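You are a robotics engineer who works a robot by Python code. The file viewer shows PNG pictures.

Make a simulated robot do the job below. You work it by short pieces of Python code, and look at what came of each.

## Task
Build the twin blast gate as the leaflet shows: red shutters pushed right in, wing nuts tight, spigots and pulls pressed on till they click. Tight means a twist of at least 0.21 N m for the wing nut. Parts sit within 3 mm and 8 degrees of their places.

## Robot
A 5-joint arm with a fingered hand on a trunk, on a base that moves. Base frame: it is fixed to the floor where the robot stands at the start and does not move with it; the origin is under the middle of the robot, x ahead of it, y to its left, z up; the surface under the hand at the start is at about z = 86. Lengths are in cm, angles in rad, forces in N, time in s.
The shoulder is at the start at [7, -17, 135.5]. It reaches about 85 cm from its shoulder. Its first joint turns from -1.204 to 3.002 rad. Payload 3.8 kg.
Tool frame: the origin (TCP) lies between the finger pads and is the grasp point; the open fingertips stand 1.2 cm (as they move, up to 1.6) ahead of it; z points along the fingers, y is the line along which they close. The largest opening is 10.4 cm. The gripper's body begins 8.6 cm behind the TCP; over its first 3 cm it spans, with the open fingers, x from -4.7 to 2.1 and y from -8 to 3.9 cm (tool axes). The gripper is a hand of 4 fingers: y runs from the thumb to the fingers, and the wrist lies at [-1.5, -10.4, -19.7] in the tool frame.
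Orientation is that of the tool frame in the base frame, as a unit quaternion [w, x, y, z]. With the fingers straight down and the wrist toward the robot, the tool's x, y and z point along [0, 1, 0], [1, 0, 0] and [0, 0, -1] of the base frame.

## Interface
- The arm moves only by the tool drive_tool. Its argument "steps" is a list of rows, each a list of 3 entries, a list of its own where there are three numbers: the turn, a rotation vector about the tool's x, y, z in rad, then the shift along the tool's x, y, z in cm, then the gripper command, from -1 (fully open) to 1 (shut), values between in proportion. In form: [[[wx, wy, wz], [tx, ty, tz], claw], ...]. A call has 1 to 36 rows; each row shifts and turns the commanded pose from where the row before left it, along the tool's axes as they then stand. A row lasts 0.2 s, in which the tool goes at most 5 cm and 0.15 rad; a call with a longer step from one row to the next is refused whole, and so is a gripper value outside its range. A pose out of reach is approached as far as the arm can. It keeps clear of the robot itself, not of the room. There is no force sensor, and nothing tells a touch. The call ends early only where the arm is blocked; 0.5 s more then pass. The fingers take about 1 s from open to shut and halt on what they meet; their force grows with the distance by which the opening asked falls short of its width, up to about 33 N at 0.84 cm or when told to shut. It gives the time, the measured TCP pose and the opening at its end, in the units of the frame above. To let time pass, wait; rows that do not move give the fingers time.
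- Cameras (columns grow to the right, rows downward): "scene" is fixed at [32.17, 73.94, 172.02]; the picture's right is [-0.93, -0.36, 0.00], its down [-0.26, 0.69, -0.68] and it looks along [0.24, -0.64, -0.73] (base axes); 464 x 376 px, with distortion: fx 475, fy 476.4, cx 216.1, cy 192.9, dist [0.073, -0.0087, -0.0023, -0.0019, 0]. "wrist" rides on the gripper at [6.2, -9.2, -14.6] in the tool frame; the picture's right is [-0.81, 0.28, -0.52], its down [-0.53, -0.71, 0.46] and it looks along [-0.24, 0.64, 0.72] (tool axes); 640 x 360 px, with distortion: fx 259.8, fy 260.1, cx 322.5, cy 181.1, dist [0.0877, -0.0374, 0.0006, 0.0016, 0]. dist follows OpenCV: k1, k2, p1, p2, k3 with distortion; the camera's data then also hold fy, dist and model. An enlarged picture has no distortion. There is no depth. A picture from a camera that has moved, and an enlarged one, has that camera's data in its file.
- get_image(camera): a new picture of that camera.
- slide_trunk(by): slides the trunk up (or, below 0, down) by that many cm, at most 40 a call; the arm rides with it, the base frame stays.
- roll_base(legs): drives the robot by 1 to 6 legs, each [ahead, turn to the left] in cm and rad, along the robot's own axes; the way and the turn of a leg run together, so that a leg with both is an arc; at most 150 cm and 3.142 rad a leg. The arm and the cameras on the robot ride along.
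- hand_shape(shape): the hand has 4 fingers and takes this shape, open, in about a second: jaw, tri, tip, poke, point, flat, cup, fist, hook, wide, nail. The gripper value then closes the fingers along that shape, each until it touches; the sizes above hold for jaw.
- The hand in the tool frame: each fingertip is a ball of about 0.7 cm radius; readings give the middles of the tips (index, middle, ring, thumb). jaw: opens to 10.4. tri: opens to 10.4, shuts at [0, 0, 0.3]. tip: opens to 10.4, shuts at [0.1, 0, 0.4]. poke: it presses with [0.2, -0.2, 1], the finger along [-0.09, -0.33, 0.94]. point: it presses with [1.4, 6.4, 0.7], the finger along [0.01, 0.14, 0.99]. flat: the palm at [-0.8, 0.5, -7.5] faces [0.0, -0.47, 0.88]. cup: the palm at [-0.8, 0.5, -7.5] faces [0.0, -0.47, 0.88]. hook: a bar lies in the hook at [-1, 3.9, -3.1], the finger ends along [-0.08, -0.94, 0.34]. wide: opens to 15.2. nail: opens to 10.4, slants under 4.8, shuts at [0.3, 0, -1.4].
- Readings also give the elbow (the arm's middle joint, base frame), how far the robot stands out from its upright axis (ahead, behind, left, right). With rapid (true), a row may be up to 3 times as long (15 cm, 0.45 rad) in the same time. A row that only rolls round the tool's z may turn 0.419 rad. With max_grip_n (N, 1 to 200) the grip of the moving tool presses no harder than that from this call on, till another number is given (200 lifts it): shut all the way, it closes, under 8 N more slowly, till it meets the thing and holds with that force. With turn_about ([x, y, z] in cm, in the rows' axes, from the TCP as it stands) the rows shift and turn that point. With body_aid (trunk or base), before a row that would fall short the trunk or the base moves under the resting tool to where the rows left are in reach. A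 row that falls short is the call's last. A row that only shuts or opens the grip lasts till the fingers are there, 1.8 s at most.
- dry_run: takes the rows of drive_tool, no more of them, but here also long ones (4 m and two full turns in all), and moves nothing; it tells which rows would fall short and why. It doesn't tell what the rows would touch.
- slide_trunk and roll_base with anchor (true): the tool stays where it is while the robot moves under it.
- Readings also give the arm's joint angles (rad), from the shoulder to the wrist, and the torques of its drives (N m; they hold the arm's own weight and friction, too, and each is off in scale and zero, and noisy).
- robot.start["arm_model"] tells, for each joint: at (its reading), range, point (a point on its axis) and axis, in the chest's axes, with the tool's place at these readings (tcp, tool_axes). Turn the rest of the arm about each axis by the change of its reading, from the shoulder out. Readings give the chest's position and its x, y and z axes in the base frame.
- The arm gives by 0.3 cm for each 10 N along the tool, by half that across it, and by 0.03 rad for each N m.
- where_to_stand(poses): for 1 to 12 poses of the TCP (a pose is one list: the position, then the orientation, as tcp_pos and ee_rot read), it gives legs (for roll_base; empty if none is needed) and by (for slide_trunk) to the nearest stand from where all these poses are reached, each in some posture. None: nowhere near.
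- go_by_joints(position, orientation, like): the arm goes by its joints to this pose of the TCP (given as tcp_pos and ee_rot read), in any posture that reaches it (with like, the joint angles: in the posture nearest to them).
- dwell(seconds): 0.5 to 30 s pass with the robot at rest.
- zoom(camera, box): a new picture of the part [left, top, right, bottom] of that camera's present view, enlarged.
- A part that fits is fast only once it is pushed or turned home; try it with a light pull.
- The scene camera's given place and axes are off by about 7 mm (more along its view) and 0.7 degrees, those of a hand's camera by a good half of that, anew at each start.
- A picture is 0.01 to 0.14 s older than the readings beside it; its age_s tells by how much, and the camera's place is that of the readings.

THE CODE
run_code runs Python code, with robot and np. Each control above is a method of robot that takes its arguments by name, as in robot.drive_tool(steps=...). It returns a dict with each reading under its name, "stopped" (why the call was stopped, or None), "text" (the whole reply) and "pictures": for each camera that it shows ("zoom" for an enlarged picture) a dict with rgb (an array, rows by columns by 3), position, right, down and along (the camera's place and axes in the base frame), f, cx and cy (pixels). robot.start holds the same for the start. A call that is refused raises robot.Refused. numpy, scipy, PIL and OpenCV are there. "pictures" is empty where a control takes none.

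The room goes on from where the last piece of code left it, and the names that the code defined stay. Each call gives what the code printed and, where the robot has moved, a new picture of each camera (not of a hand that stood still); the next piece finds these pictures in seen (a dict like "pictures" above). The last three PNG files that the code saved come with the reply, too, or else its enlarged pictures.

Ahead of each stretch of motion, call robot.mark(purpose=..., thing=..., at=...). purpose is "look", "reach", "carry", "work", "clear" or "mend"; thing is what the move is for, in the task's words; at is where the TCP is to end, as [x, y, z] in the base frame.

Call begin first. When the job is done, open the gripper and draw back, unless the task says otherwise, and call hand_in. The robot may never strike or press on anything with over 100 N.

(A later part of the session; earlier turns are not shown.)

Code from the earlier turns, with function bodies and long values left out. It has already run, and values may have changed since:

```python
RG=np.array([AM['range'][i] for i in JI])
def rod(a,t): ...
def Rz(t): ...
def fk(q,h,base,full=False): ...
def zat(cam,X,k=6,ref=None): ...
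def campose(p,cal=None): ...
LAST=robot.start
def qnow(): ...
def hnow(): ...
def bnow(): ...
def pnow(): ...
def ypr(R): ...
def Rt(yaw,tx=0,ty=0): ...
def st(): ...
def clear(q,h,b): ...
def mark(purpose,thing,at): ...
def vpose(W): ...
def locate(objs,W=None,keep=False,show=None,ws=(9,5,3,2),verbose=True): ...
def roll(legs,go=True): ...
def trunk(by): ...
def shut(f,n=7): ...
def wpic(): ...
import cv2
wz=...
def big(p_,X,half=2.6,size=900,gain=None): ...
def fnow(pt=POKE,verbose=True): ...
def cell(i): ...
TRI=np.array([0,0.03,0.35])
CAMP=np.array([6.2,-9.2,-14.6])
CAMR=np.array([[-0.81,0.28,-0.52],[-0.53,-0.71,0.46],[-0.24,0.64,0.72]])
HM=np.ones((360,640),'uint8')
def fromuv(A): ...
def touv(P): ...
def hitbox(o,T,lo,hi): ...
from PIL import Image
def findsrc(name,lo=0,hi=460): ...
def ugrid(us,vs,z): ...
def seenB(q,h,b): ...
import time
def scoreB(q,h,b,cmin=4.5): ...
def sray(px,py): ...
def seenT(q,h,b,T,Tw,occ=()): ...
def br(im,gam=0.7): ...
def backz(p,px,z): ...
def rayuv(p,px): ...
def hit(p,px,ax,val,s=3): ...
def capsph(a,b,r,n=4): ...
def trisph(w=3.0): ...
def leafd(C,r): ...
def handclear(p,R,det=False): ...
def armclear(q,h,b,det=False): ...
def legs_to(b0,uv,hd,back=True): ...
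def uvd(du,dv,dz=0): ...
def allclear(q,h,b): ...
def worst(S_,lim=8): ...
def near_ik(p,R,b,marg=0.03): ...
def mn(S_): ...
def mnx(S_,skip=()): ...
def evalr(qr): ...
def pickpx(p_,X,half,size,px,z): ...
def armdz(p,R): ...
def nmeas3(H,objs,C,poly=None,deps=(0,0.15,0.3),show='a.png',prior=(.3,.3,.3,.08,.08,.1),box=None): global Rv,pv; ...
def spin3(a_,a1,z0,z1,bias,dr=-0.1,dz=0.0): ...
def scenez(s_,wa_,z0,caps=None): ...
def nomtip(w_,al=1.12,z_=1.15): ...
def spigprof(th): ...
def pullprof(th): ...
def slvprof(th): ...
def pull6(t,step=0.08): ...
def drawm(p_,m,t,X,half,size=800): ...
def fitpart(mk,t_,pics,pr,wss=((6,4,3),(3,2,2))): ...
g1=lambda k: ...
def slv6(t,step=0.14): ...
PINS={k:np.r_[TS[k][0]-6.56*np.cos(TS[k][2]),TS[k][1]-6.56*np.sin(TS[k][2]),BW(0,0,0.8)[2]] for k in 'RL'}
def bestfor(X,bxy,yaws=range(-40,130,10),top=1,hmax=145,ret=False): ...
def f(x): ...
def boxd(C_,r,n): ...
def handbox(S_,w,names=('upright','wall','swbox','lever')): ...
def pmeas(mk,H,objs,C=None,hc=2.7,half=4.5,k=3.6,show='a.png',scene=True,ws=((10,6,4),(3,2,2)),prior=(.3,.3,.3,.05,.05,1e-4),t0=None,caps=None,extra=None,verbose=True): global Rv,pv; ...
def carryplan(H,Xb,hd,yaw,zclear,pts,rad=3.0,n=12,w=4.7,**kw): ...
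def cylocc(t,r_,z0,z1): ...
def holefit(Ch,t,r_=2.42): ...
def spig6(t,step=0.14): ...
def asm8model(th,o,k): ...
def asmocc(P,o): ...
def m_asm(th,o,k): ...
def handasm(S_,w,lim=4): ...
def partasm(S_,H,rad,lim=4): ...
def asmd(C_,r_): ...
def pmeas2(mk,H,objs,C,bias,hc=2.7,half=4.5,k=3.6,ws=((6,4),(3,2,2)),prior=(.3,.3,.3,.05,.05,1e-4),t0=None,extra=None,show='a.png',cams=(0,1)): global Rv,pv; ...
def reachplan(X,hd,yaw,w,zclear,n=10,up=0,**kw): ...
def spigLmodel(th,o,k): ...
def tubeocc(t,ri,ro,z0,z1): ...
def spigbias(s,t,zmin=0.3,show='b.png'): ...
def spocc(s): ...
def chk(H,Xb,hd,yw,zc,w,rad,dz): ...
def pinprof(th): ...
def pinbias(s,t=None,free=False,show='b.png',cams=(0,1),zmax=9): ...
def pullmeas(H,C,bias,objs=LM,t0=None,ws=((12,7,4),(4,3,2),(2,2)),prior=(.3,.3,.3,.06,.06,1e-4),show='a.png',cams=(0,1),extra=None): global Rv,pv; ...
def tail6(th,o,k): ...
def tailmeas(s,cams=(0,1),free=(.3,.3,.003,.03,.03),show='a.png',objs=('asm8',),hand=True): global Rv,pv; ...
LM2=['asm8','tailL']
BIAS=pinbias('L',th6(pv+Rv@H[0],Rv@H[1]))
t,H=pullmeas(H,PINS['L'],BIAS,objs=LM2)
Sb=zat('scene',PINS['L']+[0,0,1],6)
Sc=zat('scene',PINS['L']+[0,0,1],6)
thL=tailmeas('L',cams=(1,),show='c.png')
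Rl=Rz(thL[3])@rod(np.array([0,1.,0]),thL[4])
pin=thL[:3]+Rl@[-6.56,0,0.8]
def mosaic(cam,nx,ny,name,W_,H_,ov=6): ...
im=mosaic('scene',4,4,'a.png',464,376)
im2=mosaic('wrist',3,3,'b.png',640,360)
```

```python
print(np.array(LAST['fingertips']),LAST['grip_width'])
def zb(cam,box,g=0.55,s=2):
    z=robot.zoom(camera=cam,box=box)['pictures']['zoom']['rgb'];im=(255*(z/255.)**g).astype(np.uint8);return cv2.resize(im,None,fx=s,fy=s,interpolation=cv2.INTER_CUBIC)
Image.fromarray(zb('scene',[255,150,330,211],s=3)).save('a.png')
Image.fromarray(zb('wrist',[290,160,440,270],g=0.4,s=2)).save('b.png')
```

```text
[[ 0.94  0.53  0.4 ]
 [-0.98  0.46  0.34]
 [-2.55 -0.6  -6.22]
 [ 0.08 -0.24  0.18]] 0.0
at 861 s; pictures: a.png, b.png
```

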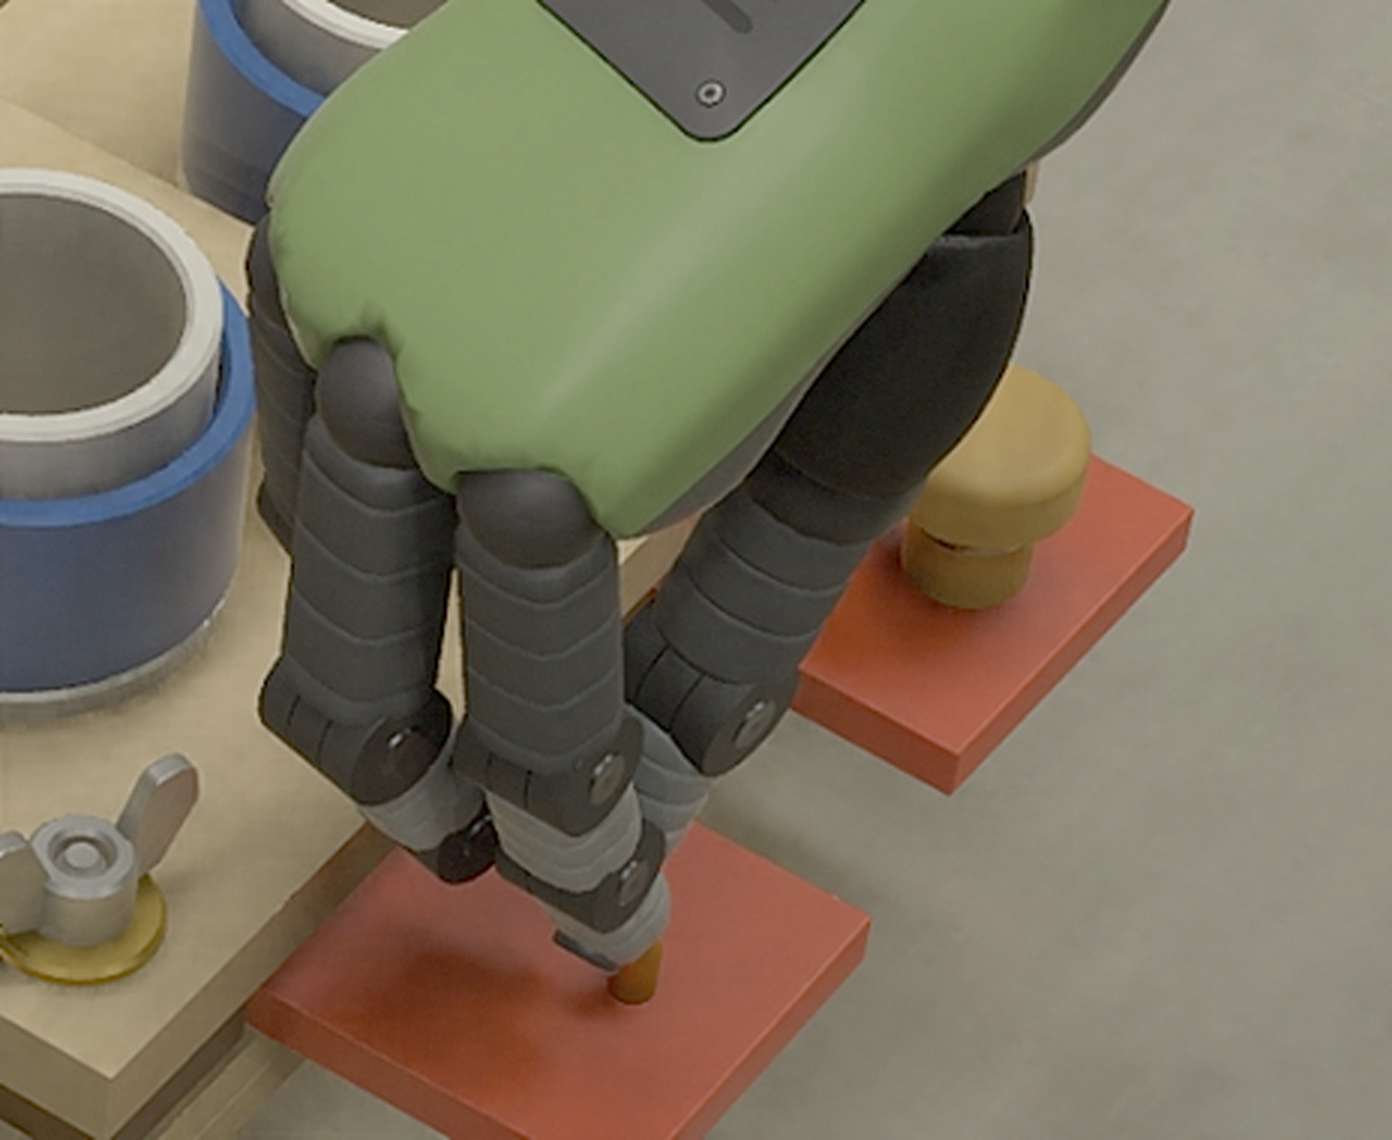

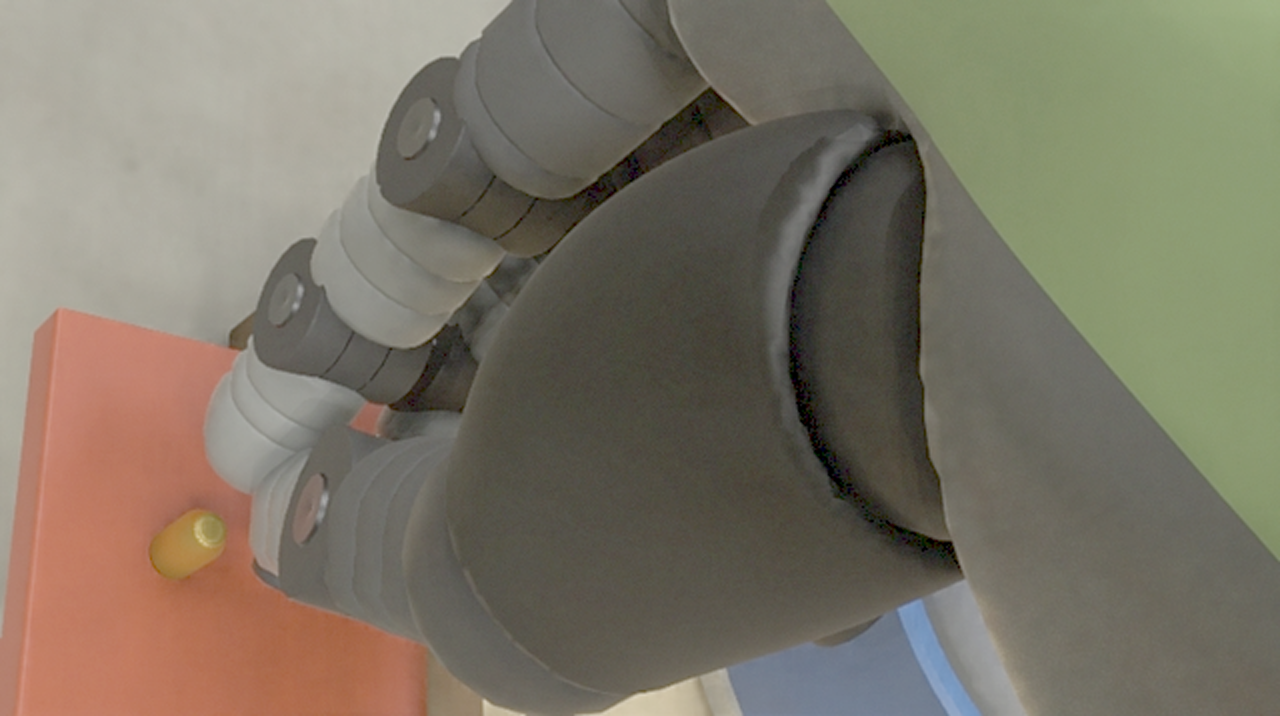

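```python
for n in ['clear','ikall','fk','_arm','wpic','campose','backz','touv','fromuv','toUV','legpath','Rt','ypr','margin','cond']:
    r=findsrc(n,0,640);print('-----',n);print(r[1] if r else r)
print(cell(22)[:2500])
```

```text
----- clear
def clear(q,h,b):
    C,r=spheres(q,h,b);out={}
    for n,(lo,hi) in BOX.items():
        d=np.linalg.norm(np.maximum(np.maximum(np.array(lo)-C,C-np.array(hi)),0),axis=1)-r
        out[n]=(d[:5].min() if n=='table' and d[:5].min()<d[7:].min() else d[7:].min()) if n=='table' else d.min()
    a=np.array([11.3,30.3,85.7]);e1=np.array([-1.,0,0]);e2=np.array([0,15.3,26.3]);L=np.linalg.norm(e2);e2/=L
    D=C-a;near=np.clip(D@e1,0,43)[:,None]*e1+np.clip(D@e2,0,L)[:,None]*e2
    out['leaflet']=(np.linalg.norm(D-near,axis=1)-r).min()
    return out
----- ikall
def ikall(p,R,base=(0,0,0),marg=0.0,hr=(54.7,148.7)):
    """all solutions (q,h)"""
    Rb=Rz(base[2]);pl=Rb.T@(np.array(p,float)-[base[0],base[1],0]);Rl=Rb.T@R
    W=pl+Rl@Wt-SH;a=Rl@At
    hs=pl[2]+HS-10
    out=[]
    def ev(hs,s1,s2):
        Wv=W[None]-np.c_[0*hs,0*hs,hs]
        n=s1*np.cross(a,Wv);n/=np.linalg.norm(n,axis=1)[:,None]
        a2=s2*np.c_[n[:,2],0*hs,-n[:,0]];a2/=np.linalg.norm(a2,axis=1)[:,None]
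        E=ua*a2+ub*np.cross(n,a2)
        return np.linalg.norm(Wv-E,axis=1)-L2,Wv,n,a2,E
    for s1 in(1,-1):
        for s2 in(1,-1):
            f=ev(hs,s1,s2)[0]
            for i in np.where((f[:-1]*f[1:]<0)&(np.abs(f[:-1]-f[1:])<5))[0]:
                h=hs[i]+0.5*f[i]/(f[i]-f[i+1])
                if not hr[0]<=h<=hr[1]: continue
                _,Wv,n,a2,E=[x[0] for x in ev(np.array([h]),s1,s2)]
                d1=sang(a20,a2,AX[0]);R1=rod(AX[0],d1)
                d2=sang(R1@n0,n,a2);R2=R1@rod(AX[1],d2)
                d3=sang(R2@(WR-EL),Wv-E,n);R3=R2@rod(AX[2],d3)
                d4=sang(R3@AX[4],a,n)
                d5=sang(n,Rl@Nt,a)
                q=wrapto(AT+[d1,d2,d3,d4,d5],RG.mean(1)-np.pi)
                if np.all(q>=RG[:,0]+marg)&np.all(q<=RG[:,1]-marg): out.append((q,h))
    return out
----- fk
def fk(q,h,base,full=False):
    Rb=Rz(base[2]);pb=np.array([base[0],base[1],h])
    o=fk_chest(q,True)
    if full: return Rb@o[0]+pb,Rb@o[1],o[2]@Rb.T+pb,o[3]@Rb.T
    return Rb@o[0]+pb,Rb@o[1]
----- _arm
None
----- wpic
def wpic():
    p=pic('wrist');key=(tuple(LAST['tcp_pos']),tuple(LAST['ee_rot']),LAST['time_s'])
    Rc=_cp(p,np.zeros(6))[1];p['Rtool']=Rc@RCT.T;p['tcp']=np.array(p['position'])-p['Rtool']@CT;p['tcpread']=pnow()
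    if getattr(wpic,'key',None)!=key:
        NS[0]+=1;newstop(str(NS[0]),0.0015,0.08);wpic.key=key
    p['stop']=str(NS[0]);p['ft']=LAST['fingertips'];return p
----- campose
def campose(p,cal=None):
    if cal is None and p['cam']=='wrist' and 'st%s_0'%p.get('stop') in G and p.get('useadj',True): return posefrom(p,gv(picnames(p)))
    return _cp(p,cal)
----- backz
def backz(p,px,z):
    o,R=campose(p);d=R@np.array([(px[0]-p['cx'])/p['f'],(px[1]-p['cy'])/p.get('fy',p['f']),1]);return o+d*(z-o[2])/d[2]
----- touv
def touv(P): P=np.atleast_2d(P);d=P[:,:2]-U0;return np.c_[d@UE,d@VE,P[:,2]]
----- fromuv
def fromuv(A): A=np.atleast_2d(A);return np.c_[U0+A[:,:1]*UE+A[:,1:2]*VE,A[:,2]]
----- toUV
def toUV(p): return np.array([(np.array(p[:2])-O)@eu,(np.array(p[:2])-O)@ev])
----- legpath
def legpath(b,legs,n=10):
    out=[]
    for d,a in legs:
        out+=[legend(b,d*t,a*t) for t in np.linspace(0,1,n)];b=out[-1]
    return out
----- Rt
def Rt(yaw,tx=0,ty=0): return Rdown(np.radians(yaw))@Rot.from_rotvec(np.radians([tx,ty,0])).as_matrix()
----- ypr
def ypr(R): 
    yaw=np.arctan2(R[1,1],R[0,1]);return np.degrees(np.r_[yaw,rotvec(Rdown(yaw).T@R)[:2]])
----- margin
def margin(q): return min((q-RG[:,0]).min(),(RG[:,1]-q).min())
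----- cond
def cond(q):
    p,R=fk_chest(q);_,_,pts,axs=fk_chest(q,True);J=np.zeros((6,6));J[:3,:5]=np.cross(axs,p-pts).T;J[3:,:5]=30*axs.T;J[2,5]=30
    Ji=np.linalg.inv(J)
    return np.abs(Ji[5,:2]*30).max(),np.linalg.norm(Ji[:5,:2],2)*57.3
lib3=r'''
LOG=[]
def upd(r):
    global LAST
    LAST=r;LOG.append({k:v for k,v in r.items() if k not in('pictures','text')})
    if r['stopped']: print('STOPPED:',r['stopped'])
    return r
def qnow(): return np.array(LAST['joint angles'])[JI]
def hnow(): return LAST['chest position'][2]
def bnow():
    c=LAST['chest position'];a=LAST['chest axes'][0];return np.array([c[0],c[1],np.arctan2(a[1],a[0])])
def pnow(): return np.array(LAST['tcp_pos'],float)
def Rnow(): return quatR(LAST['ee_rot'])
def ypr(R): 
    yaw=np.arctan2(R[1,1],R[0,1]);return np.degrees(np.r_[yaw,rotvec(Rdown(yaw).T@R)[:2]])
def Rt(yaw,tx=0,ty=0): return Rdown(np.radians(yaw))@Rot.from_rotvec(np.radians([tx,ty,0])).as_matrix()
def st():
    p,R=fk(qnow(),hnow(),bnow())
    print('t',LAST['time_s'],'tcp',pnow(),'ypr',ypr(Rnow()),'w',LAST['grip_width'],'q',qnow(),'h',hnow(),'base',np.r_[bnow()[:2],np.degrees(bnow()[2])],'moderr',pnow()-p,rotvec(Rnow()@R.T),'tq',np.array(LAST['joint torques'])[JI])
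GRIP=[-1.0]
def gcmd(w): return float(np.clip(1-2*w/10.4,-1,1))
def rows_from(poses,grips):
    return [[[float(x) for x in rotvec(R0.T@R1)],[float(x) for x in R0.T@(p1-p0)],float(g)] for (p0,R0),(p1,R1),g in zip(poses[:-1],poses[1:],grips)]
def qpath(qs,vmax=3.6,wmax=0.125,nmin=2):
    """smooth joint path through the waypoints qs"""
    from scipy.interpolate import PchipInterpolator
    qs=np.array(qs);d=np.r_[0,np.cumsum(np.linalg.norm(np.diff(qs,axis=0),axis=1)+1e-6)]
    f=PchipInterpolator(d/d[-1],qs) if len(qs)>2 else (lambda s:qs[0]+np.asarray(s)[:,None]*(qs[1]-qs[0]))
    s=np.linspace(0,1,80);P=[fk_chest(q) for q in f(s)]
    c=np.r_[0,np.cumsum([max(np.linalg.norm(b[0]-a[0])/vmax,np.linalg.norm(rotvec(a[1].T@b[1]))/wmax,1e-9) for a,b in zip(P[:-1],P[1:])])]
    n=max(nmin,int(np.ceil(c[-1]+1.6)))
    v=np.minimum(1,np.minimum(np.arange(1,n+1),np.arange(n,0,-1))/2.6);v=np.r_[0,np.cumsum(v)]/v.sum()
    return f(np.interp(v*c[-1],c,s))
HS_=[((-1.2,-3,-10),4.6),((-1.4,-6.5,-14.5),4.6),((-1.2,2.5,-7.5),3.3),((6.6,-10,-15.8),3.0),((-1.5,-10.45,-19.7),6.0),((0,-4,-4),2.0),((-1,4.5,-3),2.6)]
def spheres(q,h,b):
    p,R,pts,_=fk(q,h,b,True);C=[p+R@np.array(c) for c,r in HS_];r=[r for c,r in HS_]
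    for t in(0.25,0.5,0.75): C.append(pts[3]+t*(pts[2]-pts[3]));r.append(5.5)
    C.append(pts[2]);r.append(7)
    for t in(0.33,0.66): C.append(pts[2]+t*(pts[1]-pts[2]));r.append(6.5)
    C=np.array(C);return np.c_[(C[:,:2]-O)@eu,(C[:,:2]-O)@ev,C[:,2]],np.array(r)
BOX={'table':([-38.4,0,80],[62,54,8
at 861 s; pictures: none, as the robot has not moved
```

```python
from scipy.spatial.transform import Rotation as Rot
def quat(R): x,y,z,w=Rot.from_matrix(R).as_quat();return [float(w),float(x),float(y),float(z)]
for z in (60,40,20,10,2):
    X=fromuv([0,-25,z])[0]
    for yw in (0,-40):
        try:
            r=robot.where_to_stand(poses=[[*map(float,X),*quat(Rt(yw))]]);print(z,yw,r['text'][:300])
        except Exception as e: print(z,e)
print(robot.start['arm_model'])
print([k for k in LAST.keys()])
```

```text
60 0 legs: [[0.0, -1.107], [-16.77, 0.0], [0.0, 0.583]]
by: -30.0
60 -40 legs: [[-7.5, 0.0], [0.0, -0.262]]
by: -10.0
40 0 legs: [[0.0, -1.107], [-16.77, 0.0], [0.0, 0.583]]
by: -50.0
40 -40 legs: [[-7.5, 0.0], [0.0, -0.262]]
by: -30.0
20 0 legs: [[0.0, -1.107], [-16.77, 0.0], [0.0, 0.583]]
by: -70.0
20 -40 legs: [[-7.5, 0.0], [0.0, -0.262]]
by: -50.0
10 0 legs: [[-37.5, 0.0], [0.0, 0.262]]
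by: -70.0
10 -40 legs: [[-7.5, 0.0], [0.0, -0.262]]
by: -60.0
2 0 legs: [[-7.5, 0.0]]
by: -70.0
2 -40 legs: [[0.0, 0.197], [-38.24, 0.0], [0.0, -0.197]]
by: -70.0
{'at': [-0.92485, 2.39651, 0.0, 2.00137, 0.0, -0.4304, 2.39651], 'range': [[-1.15192, 2.96706], [-0.40143, 2.56563], [0.0, 0.0], [0.03491, 2.51327], [0.0, 0.0], [-2.00713, 2.00713], [-3.00197, 3.00197]], 'point': [[6.99, -10.01, 0.01], [6.99, -16.93, 0.01], [12.97, -23.83, 4.52], [28.7, -39.95, 12.67], [33.77, -39.21, 4.62], [39.59, -33.76, -12.93], [42.9, -33.76, -17.32]], 'axis': [[0.0, -1.0, 0.0002], [-0.602, 0.0002, 0.7985], [0.0, 0.0, 0.0], [0.5415, 0.7351, 0.408], [0.0, 0.0, 0.0], [0.5415, 0.7351, 0.408], [0.6018, 0.0, -0.7986]], 'slides': [False, False, False, False, False, False, False], 'tcp': [50.04, -32.26, -32.66], 'tool_axes': [[0.0, 1.0, -0.0001], [1.0, 0.0, 0.0], [0.0, -0.0001, -1.0]]}
['stopped', 'text', 'time_s', 'tcp_pos', 'ee_rot', 'grip_width', 'shape', 'fingertips', 'joint angles', 'joint torques', 'elbow', 'trunk travel left (down, up)', 'robot x, y, heading', 'stands out', 'chest position', 'chest axes', 'pictures']
at 861 s; pictures: scene, wrist
```

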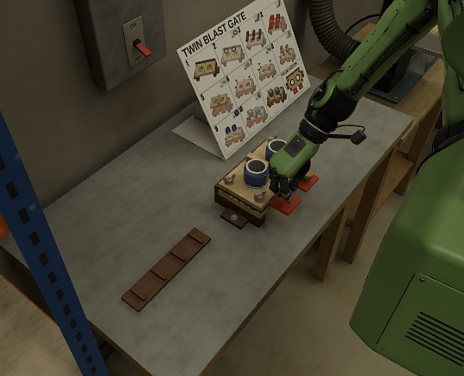

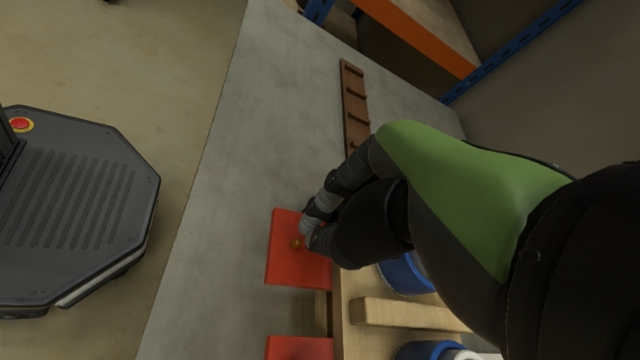

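```python
import re
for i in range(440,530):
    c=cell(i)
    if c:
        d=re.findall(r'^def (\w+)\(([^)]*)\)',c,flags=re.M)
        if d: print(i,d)
print(LAST['stands out'],LAST['trunk travel left (down, up)'],LAST['robot x, y, heading'])
c=cell(22);print(c[2500:5000])
print(robot.get_image(camera='wrist')['text'][:300])
```

```text
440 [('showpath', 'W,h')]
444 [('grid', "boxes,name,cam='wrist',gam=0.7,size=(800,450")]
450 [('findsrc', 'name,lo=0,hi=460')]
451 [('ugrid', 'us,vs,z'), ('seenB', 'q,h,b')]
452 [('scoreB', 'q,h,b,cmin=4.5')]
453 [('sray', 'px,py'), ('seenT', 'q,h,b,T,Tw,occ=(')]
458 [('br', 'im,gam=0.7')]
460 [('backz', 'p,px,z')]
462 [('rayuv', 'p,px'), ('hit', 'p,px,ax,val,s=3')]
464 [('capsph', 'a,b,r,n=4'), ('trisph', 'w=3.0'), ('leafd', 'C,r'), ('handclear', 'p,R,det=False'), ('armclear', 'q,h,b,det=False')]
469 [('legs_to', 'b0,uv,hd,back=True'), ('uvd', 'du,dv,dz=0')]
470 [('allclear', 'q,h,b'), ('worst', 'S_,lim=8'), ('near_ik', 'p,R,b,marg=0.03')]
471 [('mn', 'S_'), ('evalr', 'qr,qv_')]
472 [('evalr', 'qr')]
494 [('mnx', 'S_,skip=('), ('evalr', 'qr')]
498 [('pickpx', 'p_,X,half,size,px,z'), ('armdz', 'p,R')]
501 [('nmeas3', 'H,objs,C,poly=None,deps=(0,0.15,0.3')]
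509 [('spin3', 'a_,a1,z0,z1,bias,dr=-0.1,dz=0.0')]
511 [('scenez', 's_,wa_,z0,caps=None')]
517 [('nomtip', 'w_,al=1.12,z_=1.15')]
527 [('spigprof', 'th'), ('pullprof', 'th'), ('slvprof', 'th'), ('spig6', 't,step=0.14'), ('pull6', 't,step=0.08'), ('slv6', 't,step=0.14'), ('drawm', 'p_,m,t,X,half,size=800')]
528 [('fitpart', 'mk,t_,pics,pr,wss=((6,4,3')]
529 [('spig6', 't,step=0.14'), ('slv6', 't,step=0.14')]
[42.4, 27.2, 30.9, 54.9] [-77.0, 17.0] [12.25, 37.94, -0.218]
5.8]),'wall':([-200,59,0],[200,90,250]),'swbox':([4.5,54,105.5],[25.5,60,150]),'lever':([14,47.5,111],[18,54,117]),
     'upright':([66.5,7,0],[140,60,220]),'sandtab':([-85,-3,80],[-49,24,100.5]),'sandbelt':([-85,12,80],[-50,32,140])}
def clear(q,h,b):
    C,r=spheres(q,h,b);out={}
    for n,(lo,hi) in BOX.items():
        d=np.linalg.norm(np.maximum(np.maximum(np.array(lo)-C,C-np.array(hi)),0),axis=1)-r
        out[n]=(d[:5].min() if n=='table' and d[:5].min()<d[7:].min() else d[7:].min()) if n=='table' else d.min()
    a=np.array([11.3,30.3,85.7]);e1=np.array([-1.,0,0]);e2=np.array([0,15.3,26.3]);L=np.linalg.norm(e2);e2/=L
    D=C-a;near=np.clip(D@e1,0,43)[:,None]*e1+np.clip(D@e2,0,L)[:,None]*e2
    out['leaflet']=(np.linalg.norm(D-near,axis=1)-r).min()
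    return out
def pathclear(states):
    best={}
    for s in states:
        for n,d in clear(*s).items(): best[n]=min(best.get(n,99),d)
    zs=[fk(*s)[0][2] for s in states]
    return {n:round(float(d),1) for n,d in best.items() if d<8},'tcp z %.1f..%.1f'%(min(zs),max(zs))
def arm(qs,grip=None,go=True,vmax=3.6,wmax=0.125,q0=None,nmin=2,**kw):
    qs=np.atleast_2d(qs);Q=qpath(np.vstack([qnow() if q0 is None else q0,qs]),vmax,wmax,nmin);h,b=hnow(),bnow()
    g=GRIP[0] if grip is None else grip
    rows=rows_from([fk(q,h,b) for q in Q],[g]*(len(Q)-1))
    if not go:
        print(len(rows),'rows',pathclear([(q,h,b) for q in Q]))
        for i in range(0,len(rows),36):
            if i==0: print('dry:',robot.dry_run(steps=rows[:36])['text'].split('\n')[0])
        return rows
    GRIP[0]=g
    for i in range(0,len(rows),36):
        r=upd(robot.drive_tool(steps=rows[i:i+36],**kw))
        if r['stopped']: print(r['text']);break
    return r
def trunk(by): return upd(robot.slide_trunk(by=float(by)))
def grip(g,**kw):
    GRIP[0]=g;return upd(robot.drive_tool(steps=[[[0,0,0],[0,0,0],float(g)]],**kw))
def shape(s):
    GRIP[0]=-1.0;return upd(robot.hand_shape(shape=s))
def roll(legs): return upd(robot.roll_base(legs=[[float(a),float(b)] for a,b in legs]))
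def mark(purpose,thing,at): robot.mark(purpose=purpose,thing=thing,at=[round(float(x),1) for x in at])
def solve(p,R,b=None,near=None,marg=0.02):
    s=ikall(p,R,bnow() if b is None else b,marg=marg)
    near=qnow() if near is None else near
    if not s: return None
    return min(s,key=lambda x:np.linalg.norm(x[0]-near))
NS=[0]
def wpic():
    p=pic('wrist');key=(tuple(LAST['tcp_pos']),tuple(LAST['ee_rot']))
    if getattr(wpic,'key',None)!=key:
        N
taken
at 861 s; pictures: none, as the robot has not moved
```

```python
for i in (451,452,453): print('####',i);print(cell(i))
print(findsrc('pic',0,640)[1]);print(findsrc('wz',0,640)[1]);print(findsrc('proj',0,640)[1]);print(findsrc('_cp',0,640));print(findsrc('grid',0,640)[1])
```

```text
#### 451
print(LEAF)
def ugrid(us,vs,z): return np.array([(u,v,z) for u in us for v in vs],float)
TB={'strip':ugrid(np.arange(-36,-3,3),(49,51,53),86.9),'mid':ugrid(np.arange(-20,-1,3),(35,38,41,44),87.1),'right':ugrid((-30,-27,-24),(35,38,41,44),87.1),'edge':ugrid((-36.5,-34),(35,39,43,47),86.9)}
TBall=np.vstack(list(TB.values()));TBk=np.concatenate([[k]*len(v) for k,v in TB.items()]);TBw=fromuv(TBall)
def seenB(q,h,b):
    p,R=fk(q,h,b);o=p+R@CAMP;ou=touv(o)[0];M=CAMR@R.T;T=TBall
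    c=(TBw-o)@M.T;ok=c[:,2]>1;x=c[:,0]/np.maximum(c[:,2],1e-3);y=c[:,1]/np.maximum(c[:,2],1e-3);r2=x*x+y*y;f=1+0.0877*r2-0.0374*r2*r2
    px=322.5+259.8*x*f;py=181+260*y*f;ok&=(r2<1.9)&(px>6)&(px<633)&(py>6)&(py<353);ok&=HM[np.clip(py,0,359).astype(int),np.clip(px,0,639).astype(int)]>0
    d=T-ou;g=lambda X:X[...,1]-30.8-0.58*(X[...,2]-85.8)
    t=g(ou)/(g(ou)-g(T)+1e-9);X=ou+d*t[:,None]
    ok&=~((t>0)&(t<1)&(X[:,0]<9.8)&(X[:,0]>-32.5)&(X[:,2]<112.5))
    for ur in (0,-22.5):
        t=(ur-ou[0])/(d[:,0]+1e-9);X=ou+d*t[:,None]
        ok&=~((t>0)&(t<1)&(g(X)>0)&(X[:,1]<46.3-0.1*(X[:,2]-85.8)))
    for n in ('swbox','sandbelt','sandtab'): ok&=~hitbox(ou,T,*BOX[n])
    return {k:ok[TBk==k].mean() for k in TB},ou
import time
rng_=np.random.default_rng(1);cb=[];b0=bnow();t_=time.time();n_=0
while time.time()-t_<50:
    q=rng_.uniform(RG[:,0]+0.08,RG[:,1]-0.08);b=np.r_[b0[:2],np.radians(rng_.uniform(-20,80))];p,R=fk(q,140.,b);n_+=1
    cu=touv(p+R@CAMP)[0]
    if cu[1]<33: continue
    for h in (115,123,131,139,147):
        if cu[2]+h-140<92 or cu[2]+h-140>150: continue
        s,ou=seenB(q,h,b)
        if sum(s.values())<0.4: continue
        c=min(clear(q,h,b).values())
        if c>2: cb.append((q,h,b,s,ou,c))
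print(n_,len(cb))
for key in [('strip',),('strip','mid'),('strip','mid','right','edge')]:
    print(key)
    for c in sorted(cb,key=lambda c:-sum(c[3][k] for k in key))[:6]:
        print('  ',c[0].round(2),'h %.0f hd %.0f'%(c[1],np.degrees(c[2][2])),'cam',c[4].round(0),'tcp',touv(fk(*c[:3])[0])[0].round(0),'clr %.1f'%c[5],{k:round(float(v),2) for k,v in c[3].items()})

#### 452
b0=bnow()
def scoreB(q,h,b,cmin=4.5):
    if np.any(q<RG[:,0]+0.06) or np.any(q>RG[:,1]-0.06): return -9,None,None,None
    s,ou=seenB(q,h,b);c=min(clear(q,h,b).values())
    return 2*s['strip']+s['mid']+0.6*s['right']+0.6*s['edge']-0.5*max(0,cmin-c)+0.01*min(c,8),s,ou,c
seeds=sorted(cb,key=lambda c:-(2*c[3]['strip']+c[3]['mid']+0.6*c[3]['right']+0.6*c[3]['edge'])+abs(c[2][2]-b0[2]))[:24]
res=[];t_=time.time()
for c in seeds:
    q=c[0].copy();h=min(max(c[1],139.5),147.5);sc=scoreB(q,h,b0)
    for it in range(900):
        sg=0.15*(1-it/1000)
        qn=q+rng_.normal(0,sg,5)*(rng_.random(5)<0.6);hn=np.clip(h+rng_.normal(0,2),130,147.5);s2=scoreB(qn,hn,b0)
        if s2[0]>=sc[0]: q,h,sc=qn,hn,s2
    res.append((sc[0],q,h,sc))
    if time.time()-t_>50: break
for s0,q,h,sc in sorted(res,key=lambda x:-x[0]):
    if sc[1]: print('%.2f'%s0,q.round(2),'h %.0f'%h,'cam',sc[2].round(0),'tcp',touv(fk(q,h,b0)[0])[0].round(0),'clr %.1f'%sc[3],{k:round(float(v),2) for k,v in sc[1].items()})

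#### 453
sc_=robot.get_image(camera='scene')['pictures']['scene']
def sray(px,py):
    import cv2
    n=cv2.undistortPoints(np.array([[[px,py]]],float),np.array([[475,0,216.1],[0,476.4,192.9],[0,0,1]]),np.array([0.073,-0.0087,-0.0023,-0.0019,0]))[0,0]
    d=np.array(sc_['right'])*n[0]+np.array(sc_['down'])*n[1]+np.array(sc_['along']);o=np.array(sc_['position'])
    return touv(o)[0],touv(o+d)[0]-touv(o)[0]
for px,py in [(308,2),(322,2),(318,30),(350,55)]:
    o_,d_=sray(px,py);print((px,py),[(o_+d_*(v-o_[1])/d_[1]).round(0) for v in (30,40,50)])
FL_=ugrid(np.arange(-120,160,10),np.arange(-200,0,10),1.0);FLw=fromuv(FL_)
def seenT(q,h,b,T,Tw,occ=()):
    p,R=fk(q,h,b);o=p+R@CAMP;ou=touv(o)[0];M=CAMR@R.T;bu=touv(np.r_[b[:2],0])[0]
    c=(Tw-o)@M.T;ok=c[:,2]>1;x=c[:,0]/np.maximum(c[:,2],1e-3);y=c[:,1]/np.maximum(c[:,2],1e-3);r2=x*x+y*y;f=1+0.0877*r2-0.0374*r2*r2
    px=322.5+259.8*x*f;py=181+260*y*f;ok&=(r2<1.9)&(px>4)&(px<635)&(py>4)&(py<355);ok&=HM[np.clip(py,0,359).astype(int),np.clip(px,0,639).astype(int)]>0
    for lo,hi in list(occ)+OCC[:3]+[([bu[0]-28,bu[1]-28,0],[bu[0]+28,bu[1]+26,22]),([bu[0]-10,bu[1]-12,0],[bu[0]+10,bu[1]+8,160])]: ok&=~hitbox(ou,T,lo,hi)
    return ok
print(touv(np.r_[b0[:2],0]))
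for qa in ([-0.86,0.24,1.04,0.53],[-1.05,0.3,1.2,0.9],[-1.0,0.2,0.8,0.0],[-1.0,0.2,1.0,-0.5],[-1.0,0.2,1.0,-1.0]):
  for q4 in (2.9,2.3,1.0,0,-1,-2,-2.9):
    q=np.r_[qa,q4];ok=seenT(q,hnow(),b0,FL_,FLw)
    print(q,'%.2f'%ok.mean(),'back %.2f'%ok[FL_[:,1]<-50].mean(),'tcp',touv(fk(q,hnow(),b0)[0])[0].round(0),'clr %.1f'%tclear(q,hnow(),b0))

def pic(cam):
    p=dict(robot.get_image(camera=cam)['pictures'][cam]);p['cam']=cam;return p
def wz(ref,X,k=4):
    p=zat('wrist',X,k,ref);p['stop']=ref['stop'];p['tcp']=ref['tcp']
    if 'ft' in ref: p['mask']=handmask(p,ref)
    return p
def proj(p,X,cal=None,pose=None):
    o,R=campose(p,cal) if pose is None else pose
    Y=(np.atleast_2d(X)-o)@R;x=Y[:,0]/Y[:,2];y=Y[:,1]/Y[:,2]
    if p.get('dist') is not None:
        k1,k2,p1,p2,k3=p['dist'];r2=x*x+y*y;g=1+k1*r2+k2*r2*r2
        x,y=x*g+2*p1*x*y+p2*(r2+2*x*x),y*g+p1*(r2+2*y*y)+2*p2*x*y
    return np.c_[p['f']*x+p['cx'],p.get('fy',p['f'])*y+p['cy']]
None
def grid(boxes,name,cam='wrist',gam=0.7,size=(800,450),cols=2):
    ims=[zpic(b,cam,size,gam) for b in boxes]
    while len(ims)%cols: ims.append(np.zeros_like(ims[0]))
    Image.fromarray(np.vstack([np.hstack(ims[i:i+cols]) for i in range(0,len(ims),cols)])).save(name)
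at 861 s; pictures: none, as the robot has not moved
```

```python
FL_=ugrid(np.arange(-130,171,7.5),np.arange(-200,55,7.5),1.2);FLw=fromuv(FL_)
ROOM=[([-38.4,0,82],[62,54,85.8]),([-110,1,70],[-42.5,43,74.5]),([66.5,7,15],[140,60,200])]
def seenF(q,h,b,T=FL_,Tw=FLw):
    p,R=fk(q,h,b);o=p+R@CAMP;ou=touv(o)[0];M=CAMR@R.T
    c=(Tw-o)@M.T;ok=c[:,2]>1;x=c[:,0]/np.maximum(c[:,2],1e-3);y=c[:,1]/np.maximum(c[:,2],1e-3);r2=x*x+y*y;f=1+0.0877*r2-0.0374*r2*r2
    px=322.5+259.8*x*f;py=181+260*y*f;ok&=(r2<1.9)&(px>4)&(px<635)&(py>4)&(py<355);ok&=HM[np.clip(py,0,359).astype(int),np.clip(px,0,639).astype(int)]>0
    for lo,hi in ROOM: ok&=~hitbox(ou,T,lo,hi)
    Rb=Rz(b[2]);ol=Rb.T@(o-[b[0],b[1],0]);Tl=(Tw-[b[0],b[1],0])@Rb
    for lo,hi in [([-26,-26,3],[26,26,22]),([-20,-9,0],[-5,9,h]),([-16,-15,h-45],[18,15,h+20])]: ok&=~hitbox(ol,Tl,lo,hi)
    return ok
b0=bnow();bu=touv(np.r_[b0[:2],0])[0];cur=seenF(qnow(),hnow(),b0)
dd=np.hypot(FL_[:,0]-22,FL_[:,1]+25);wt=np.exp(-dd/60)*(np.hypot(FL_[:,0]-bu[0],FL_[:,1]-bu[1])>27)
def showmap(ok):
    us=np.unique(FL_[:,0]);vs=np.unique(FL_[:,1]);M=ok.reshape(len(us),len(vs))
    for j in range(len(vs)-1,-1,-2): print('%5d '%vs[j]+''.join('#' if M[i,j] else '.' for i in range(len(us)-1,-1,-1)))
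    print('      u from %d (left) to %d (right)'%(us[-1],us[0]))
showmap(cur);print((wt*cur).sum()/wt.sum())
rng_=np.random.default_rng(2);cand=[];t_=time.time()
while time.time()-t_<40:
    q=np.clip(qnow()+rng_.normal(0,[0.35,0.7,0.5,0.7,1.0]),RG[:,0]+0.1,RG[:,1]-0.1);h=143.
    p,R=fk(q,h,b0)
    if p[2]<103 or np.hypot(*(p[:2]-b0[:2]))<34: continue
    if min(clear(q,h,b0).values())<8: continue
    ok=seenF(q,h,b0);cand.append(((wt*(ok&~cur)).sum()/wt.sum()-0.05*np.linalg.norm(q-qnow()),q,ok))
cand.sort(key=lambda c:-c[0]);print(len(cand))
for c in cand[:6]: print('%.2f'%c[0],c[1].round(2),touv(fk(c[1],143,b0)[0])[0].round(0),ypr(fk(c[1],143,b0)[1]).round(0))
showmap(cand[0][2]|cur)
```

```text
47 .........................................
   32 .........................................
   17 .........................................
    2 .........................................
  -12 ############.........#...................
  -27 ############.........#...................
  -42 .###########.............................
  -57 ....####.###.............................
  -72 .........................................
  -87 .........................................
 -102 .........................................
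 -117 .........................................
 -132 .........................................
 -147 .........................................
 -162 .........................................
 -177 .........................................
 -192 .........................................
      u from 170 (left) to -130 (right)
0.08986588504089056
26023
0.14 [-1.05  2.47  1.63  1.02  0.88] [ 16.   9. 111.] [93. -2. 15.]
0.14 [-1.05  2.47  1.63  1.01  0.73] [ 15.  10. 111.] [100.  -3.   9.]
0.14 [-1.05  2.47  1.45  1.23  0.85] [ 13.  12. 114.] [95. -4. 14.]
0.14 [-1.05  2.47  1.5   1.07  0.93] [ 13.  12. 112.] [90.  2. 14.]
0.14 [-1.05  2.47  1.82  0.82  0.8 ] [ 19.   5. 109.] [97. -3. 12.]
0.14 [-1.05  2.47  1.6   1.04  0.72] [ 15.  10. 111.] [101.  -3.   8.]
   47 .........................................
   32 .........................................
   17 .........................................
    2 .........................................
  -12 ############.........#...................
  -27 ############.........###.................
  -42 #############........#####...............
  -57 #############........#####...............
  -72 ############......#######................
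  -87 ########.#.......#######.................
 -102 ................#######..................
 -117 ...............########..................
 -132 ...............#######...................
 -147 ..............#######....................
 -162 .............#######.....................
 -177 ............#######......................
 -192 ...........########......................
      u from 170 (left) to -130 (right)
at 861 s; pictures: none, as the robot has not moved
```

```python
def best_views(seen0,qs,hds,h):
    out=[]
    for q in qs:
        for hd in hds:
            b=np.r_[b0[:2],np.radians(hd)];ok=seenF(q,h,b);out.append(((wt*(ok&~seen0)).sum()/wt.sum(),hd,q,ok))
    out.sort(key=lambda c:-c[0]);return out
o=best_views(cur,[qnow()],range(-20,-200,-10),143.)
print([(round(x[0],2),x[1]) for x in o[:8]]);showmap(o[0][3])
qs=[c[1] for c in cand[:3000:10]]
o2=best_views(cur,qs,range(-40,-200,-20),143.)
for x in o2[:6]: print(round(x[0],2),x[1],x[2].round(2))
showmap(o2[0][3])
```

```text
[(np.float64(0.45), -160), (np.float64(0.45), -170), (np.float64(0.44), -150), (np.float64(0.43), -180), (np.float64(0.43), -140), (np.float64(0.42), -190), (np.float64(0.41), -130), (np.float64(0.38), -120)]
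   47 ..........................###############
   32 .....................####################
   17 ....................#####################
    2 .....................####################
  -12 ......................###################
  -27 ........................#################
  -42 .....................####################
  -57 ...............#...######################
  -72 ................#########################
  -87 .................######################..
 -102 ..................#######................
 -117 ....................####.................
 -132 .....................##..................
 -147 ......................###................
 -162 ........................####.............
 -177 .........................#####...........
 -192 ..........................####...........
      u from 170 (left) to -130 (right)
0.54 -180 [-1.05  2.25  1.35  0.9   1.66]
0.54 -180 [-0.95  2.47  1.52  0.76  1.92]
0.53 -180 [-1.05  2.47  1.28  0.97  1.89]
0.52 -160 [-1.05  2.47  1.28  0.97  1.89]
0.52 -160 [-0.95  2.47  1.52  0.76  1.92]
0.52 -180 [-1.05  2.47  1.46  0.83  1.94]
   47 .............................#########...
   32 .......................###############...
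   17 ..............###.....################...
    2 ............###.......#################..
  -12 ............#.........#################..
  -27 ............##.........#################.
  -42 ............##.........#################.
  -57 ............###...######################.
  -72 ............#############################
  -87 ...........##############################
 -102 ...........##........####################
 -117 ...........##...........#################
 -132 ...........###.............##############
 -147 ...........###..............#############
 -162 ...........#................#############
 -177 ............................#############
 -192 ...........................##############
      u from 170 (left) to -130 (right)
at 861 s; pictures: none, as the robot has not moved
```

```python
W=wpic();print('cart wheel',touv(backz(W,(108,1),0)))
mark('mend','pull',fk(qnow(),143,np.r_[b0[:2],np.radians(-75)])[0])
trunk(143-hnow());roll([(0,np.radians(-75)-bnow()[2])]);st()
im=mosaic('scene',3,3,'a.png',464,376);im2=mosaic('wrist',3,3,'b.png',640,360)
Image.fromarray((255*(im2/255.)**0.7).astype(np.uint8)).save('b.png')
```

```text
cart wheel [[156.482 -61.368   0.   ]]
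t 865.4 tcp [ -6.4   -5.55 105.76] ypr [-8.599 -0.236  0.099] w 0.0 q [-0.939  2.033  1.97   0.267  1.07 ] h 143.01 base [ 12.48   37.84  -74.692] moderr [0.008 0.043 0.076] [-0.    -0.002 -0.002] tq [9.23 7.53 0.37 0.28 0.28]
at 865 s; pictures: scene, wrist, a.png, b.png
```

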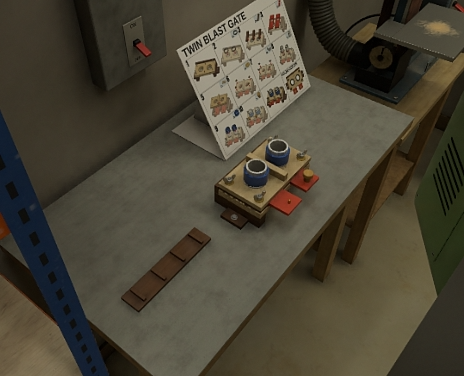

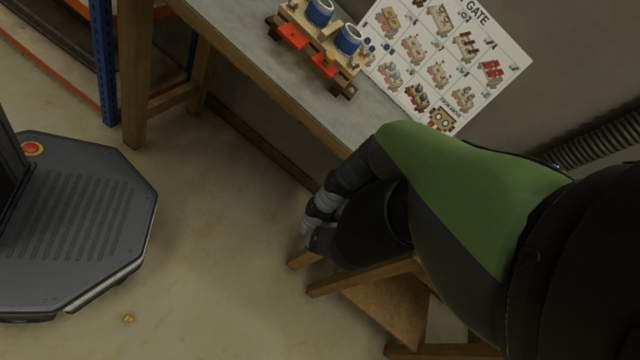

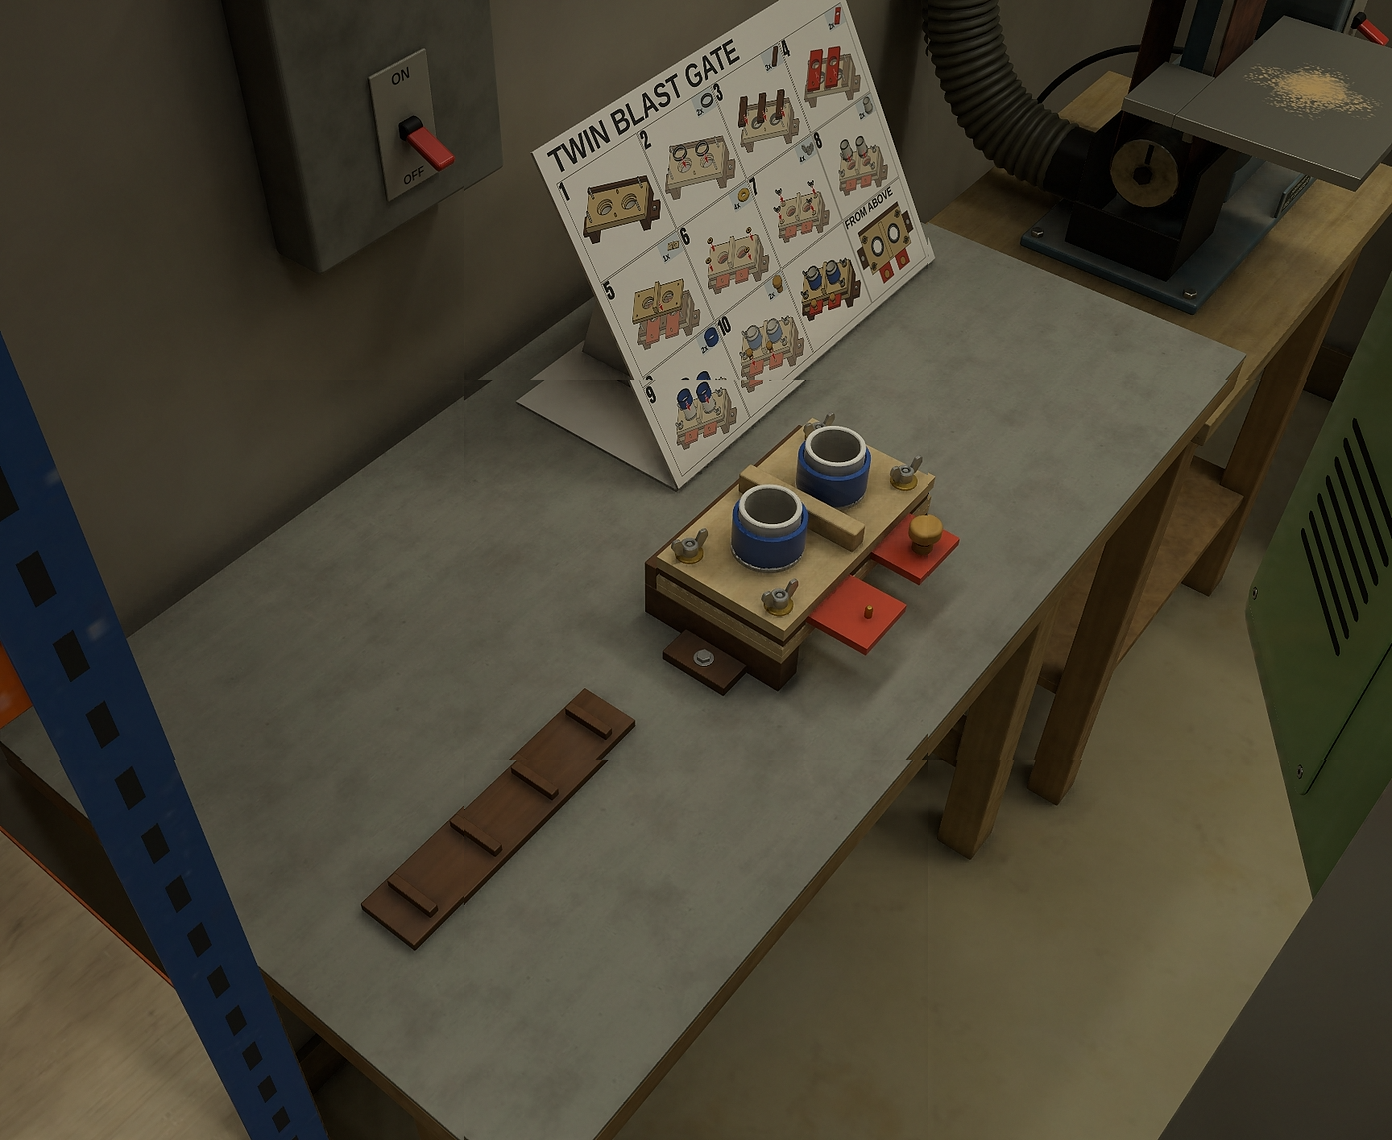

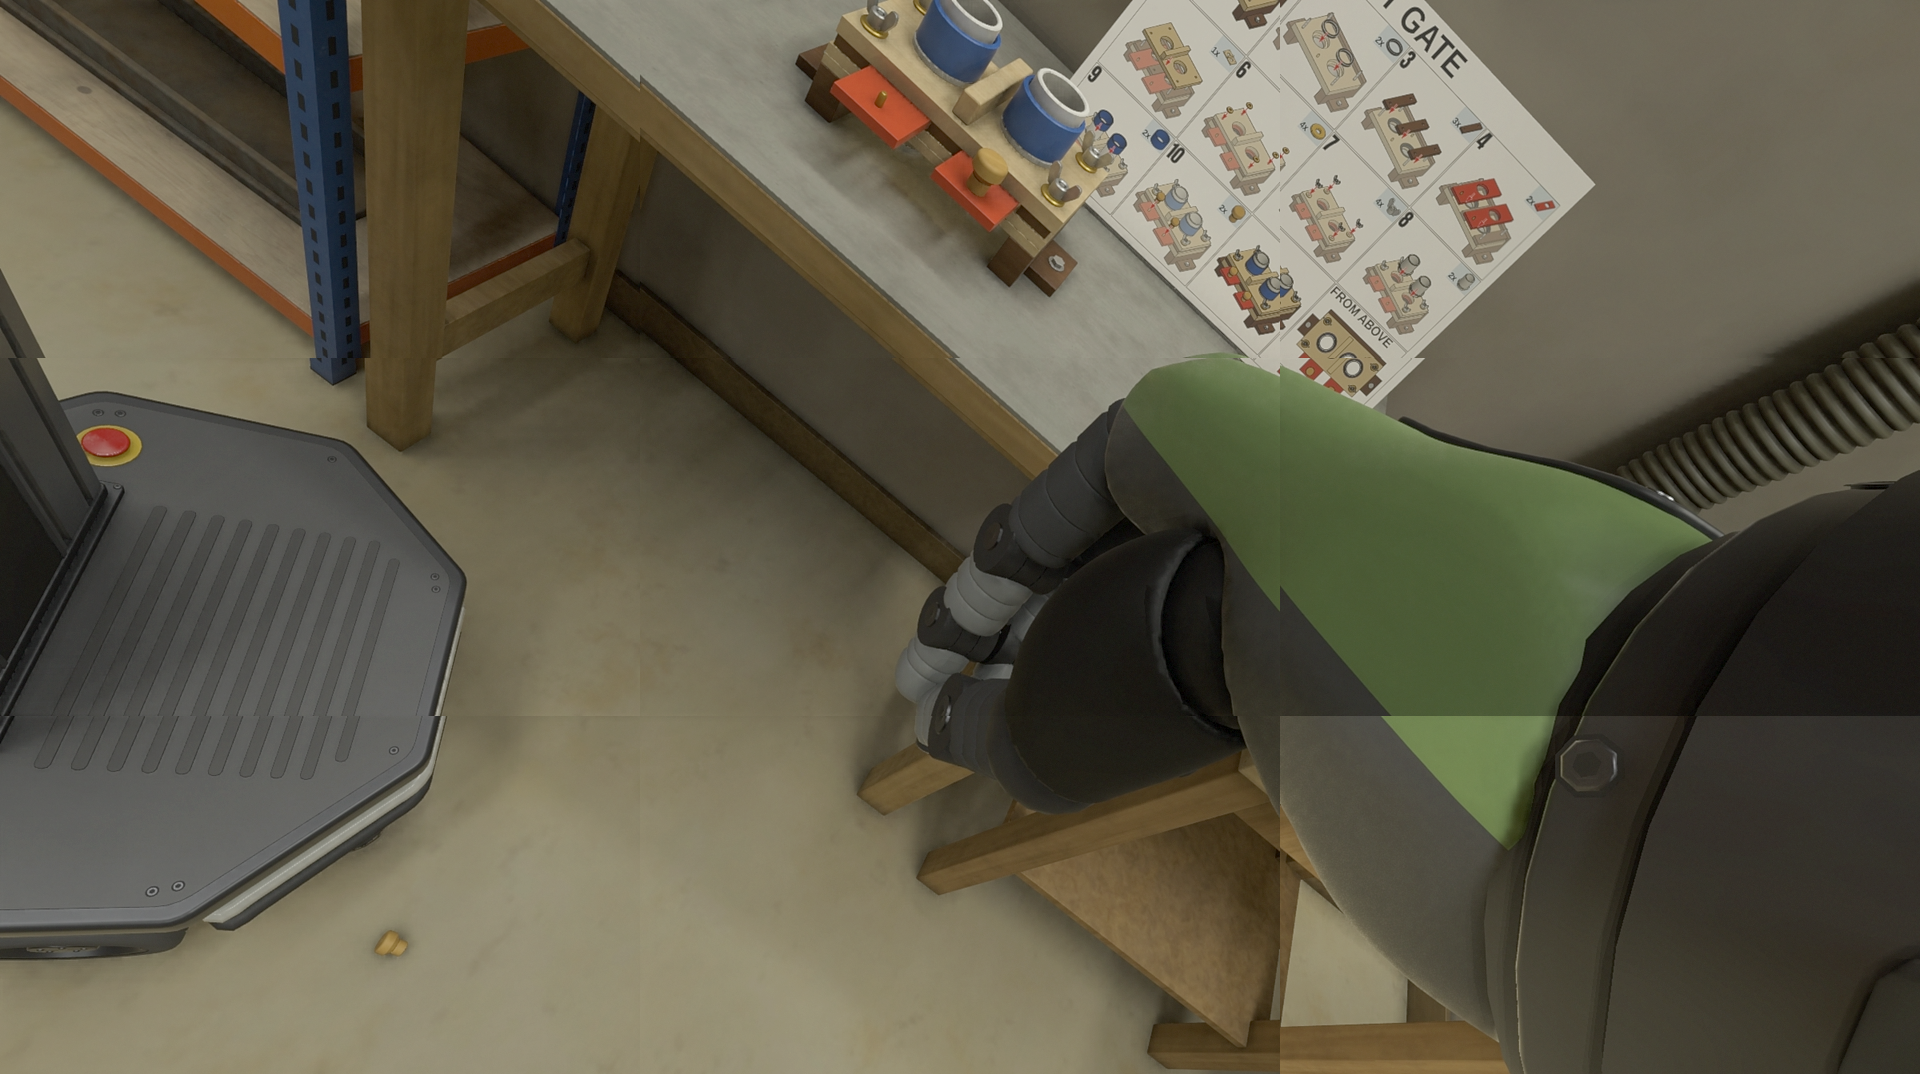

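```python
W=wpic();locate.W=W
z=robot.zoom(camera='wrist',box=[128-54,318-30,128+54,318+30])['pictures']['zoom'];z=dict(z);z['cam']='wrist'
Image.fromarray(cv2.resize(z['rgb'],None,fx=2,fy=2,interpolation=cv2.INTER_CUBIC)).save('a.png')
n=cv2.undistortPoints(np.array([[[128.5,318.]]]),np.array([[259.8,0,322.5],[0,260.1,181.1],[0,0,1]]),np.array([0.0877,-0.0374,0.0006,0.0016,0]))[0,0]
o,Rc=campose(W);d=Rc@np.r_[n,1];XF=o+d*(1.1-o[2])/d[2];print(XF,touv(XF),Rz(bnow()[2]).T@(XF-[*bnow()[:2],0]))
p_=wz(W,XF,6);im,M=big(p_,XF,3.5,800);Image.fromarray(im).save('b.png');print(np.linalg.norm(XF-o),p_['f'])
```

```text
[-4.969  6.408  1.1  ] [[  6.349 -38.411   1.1  ]] [ 25.71  -25.128   1.1  ]
120.1233807420319 1594.6
at 865 s; pictures: a.png, b.png
```

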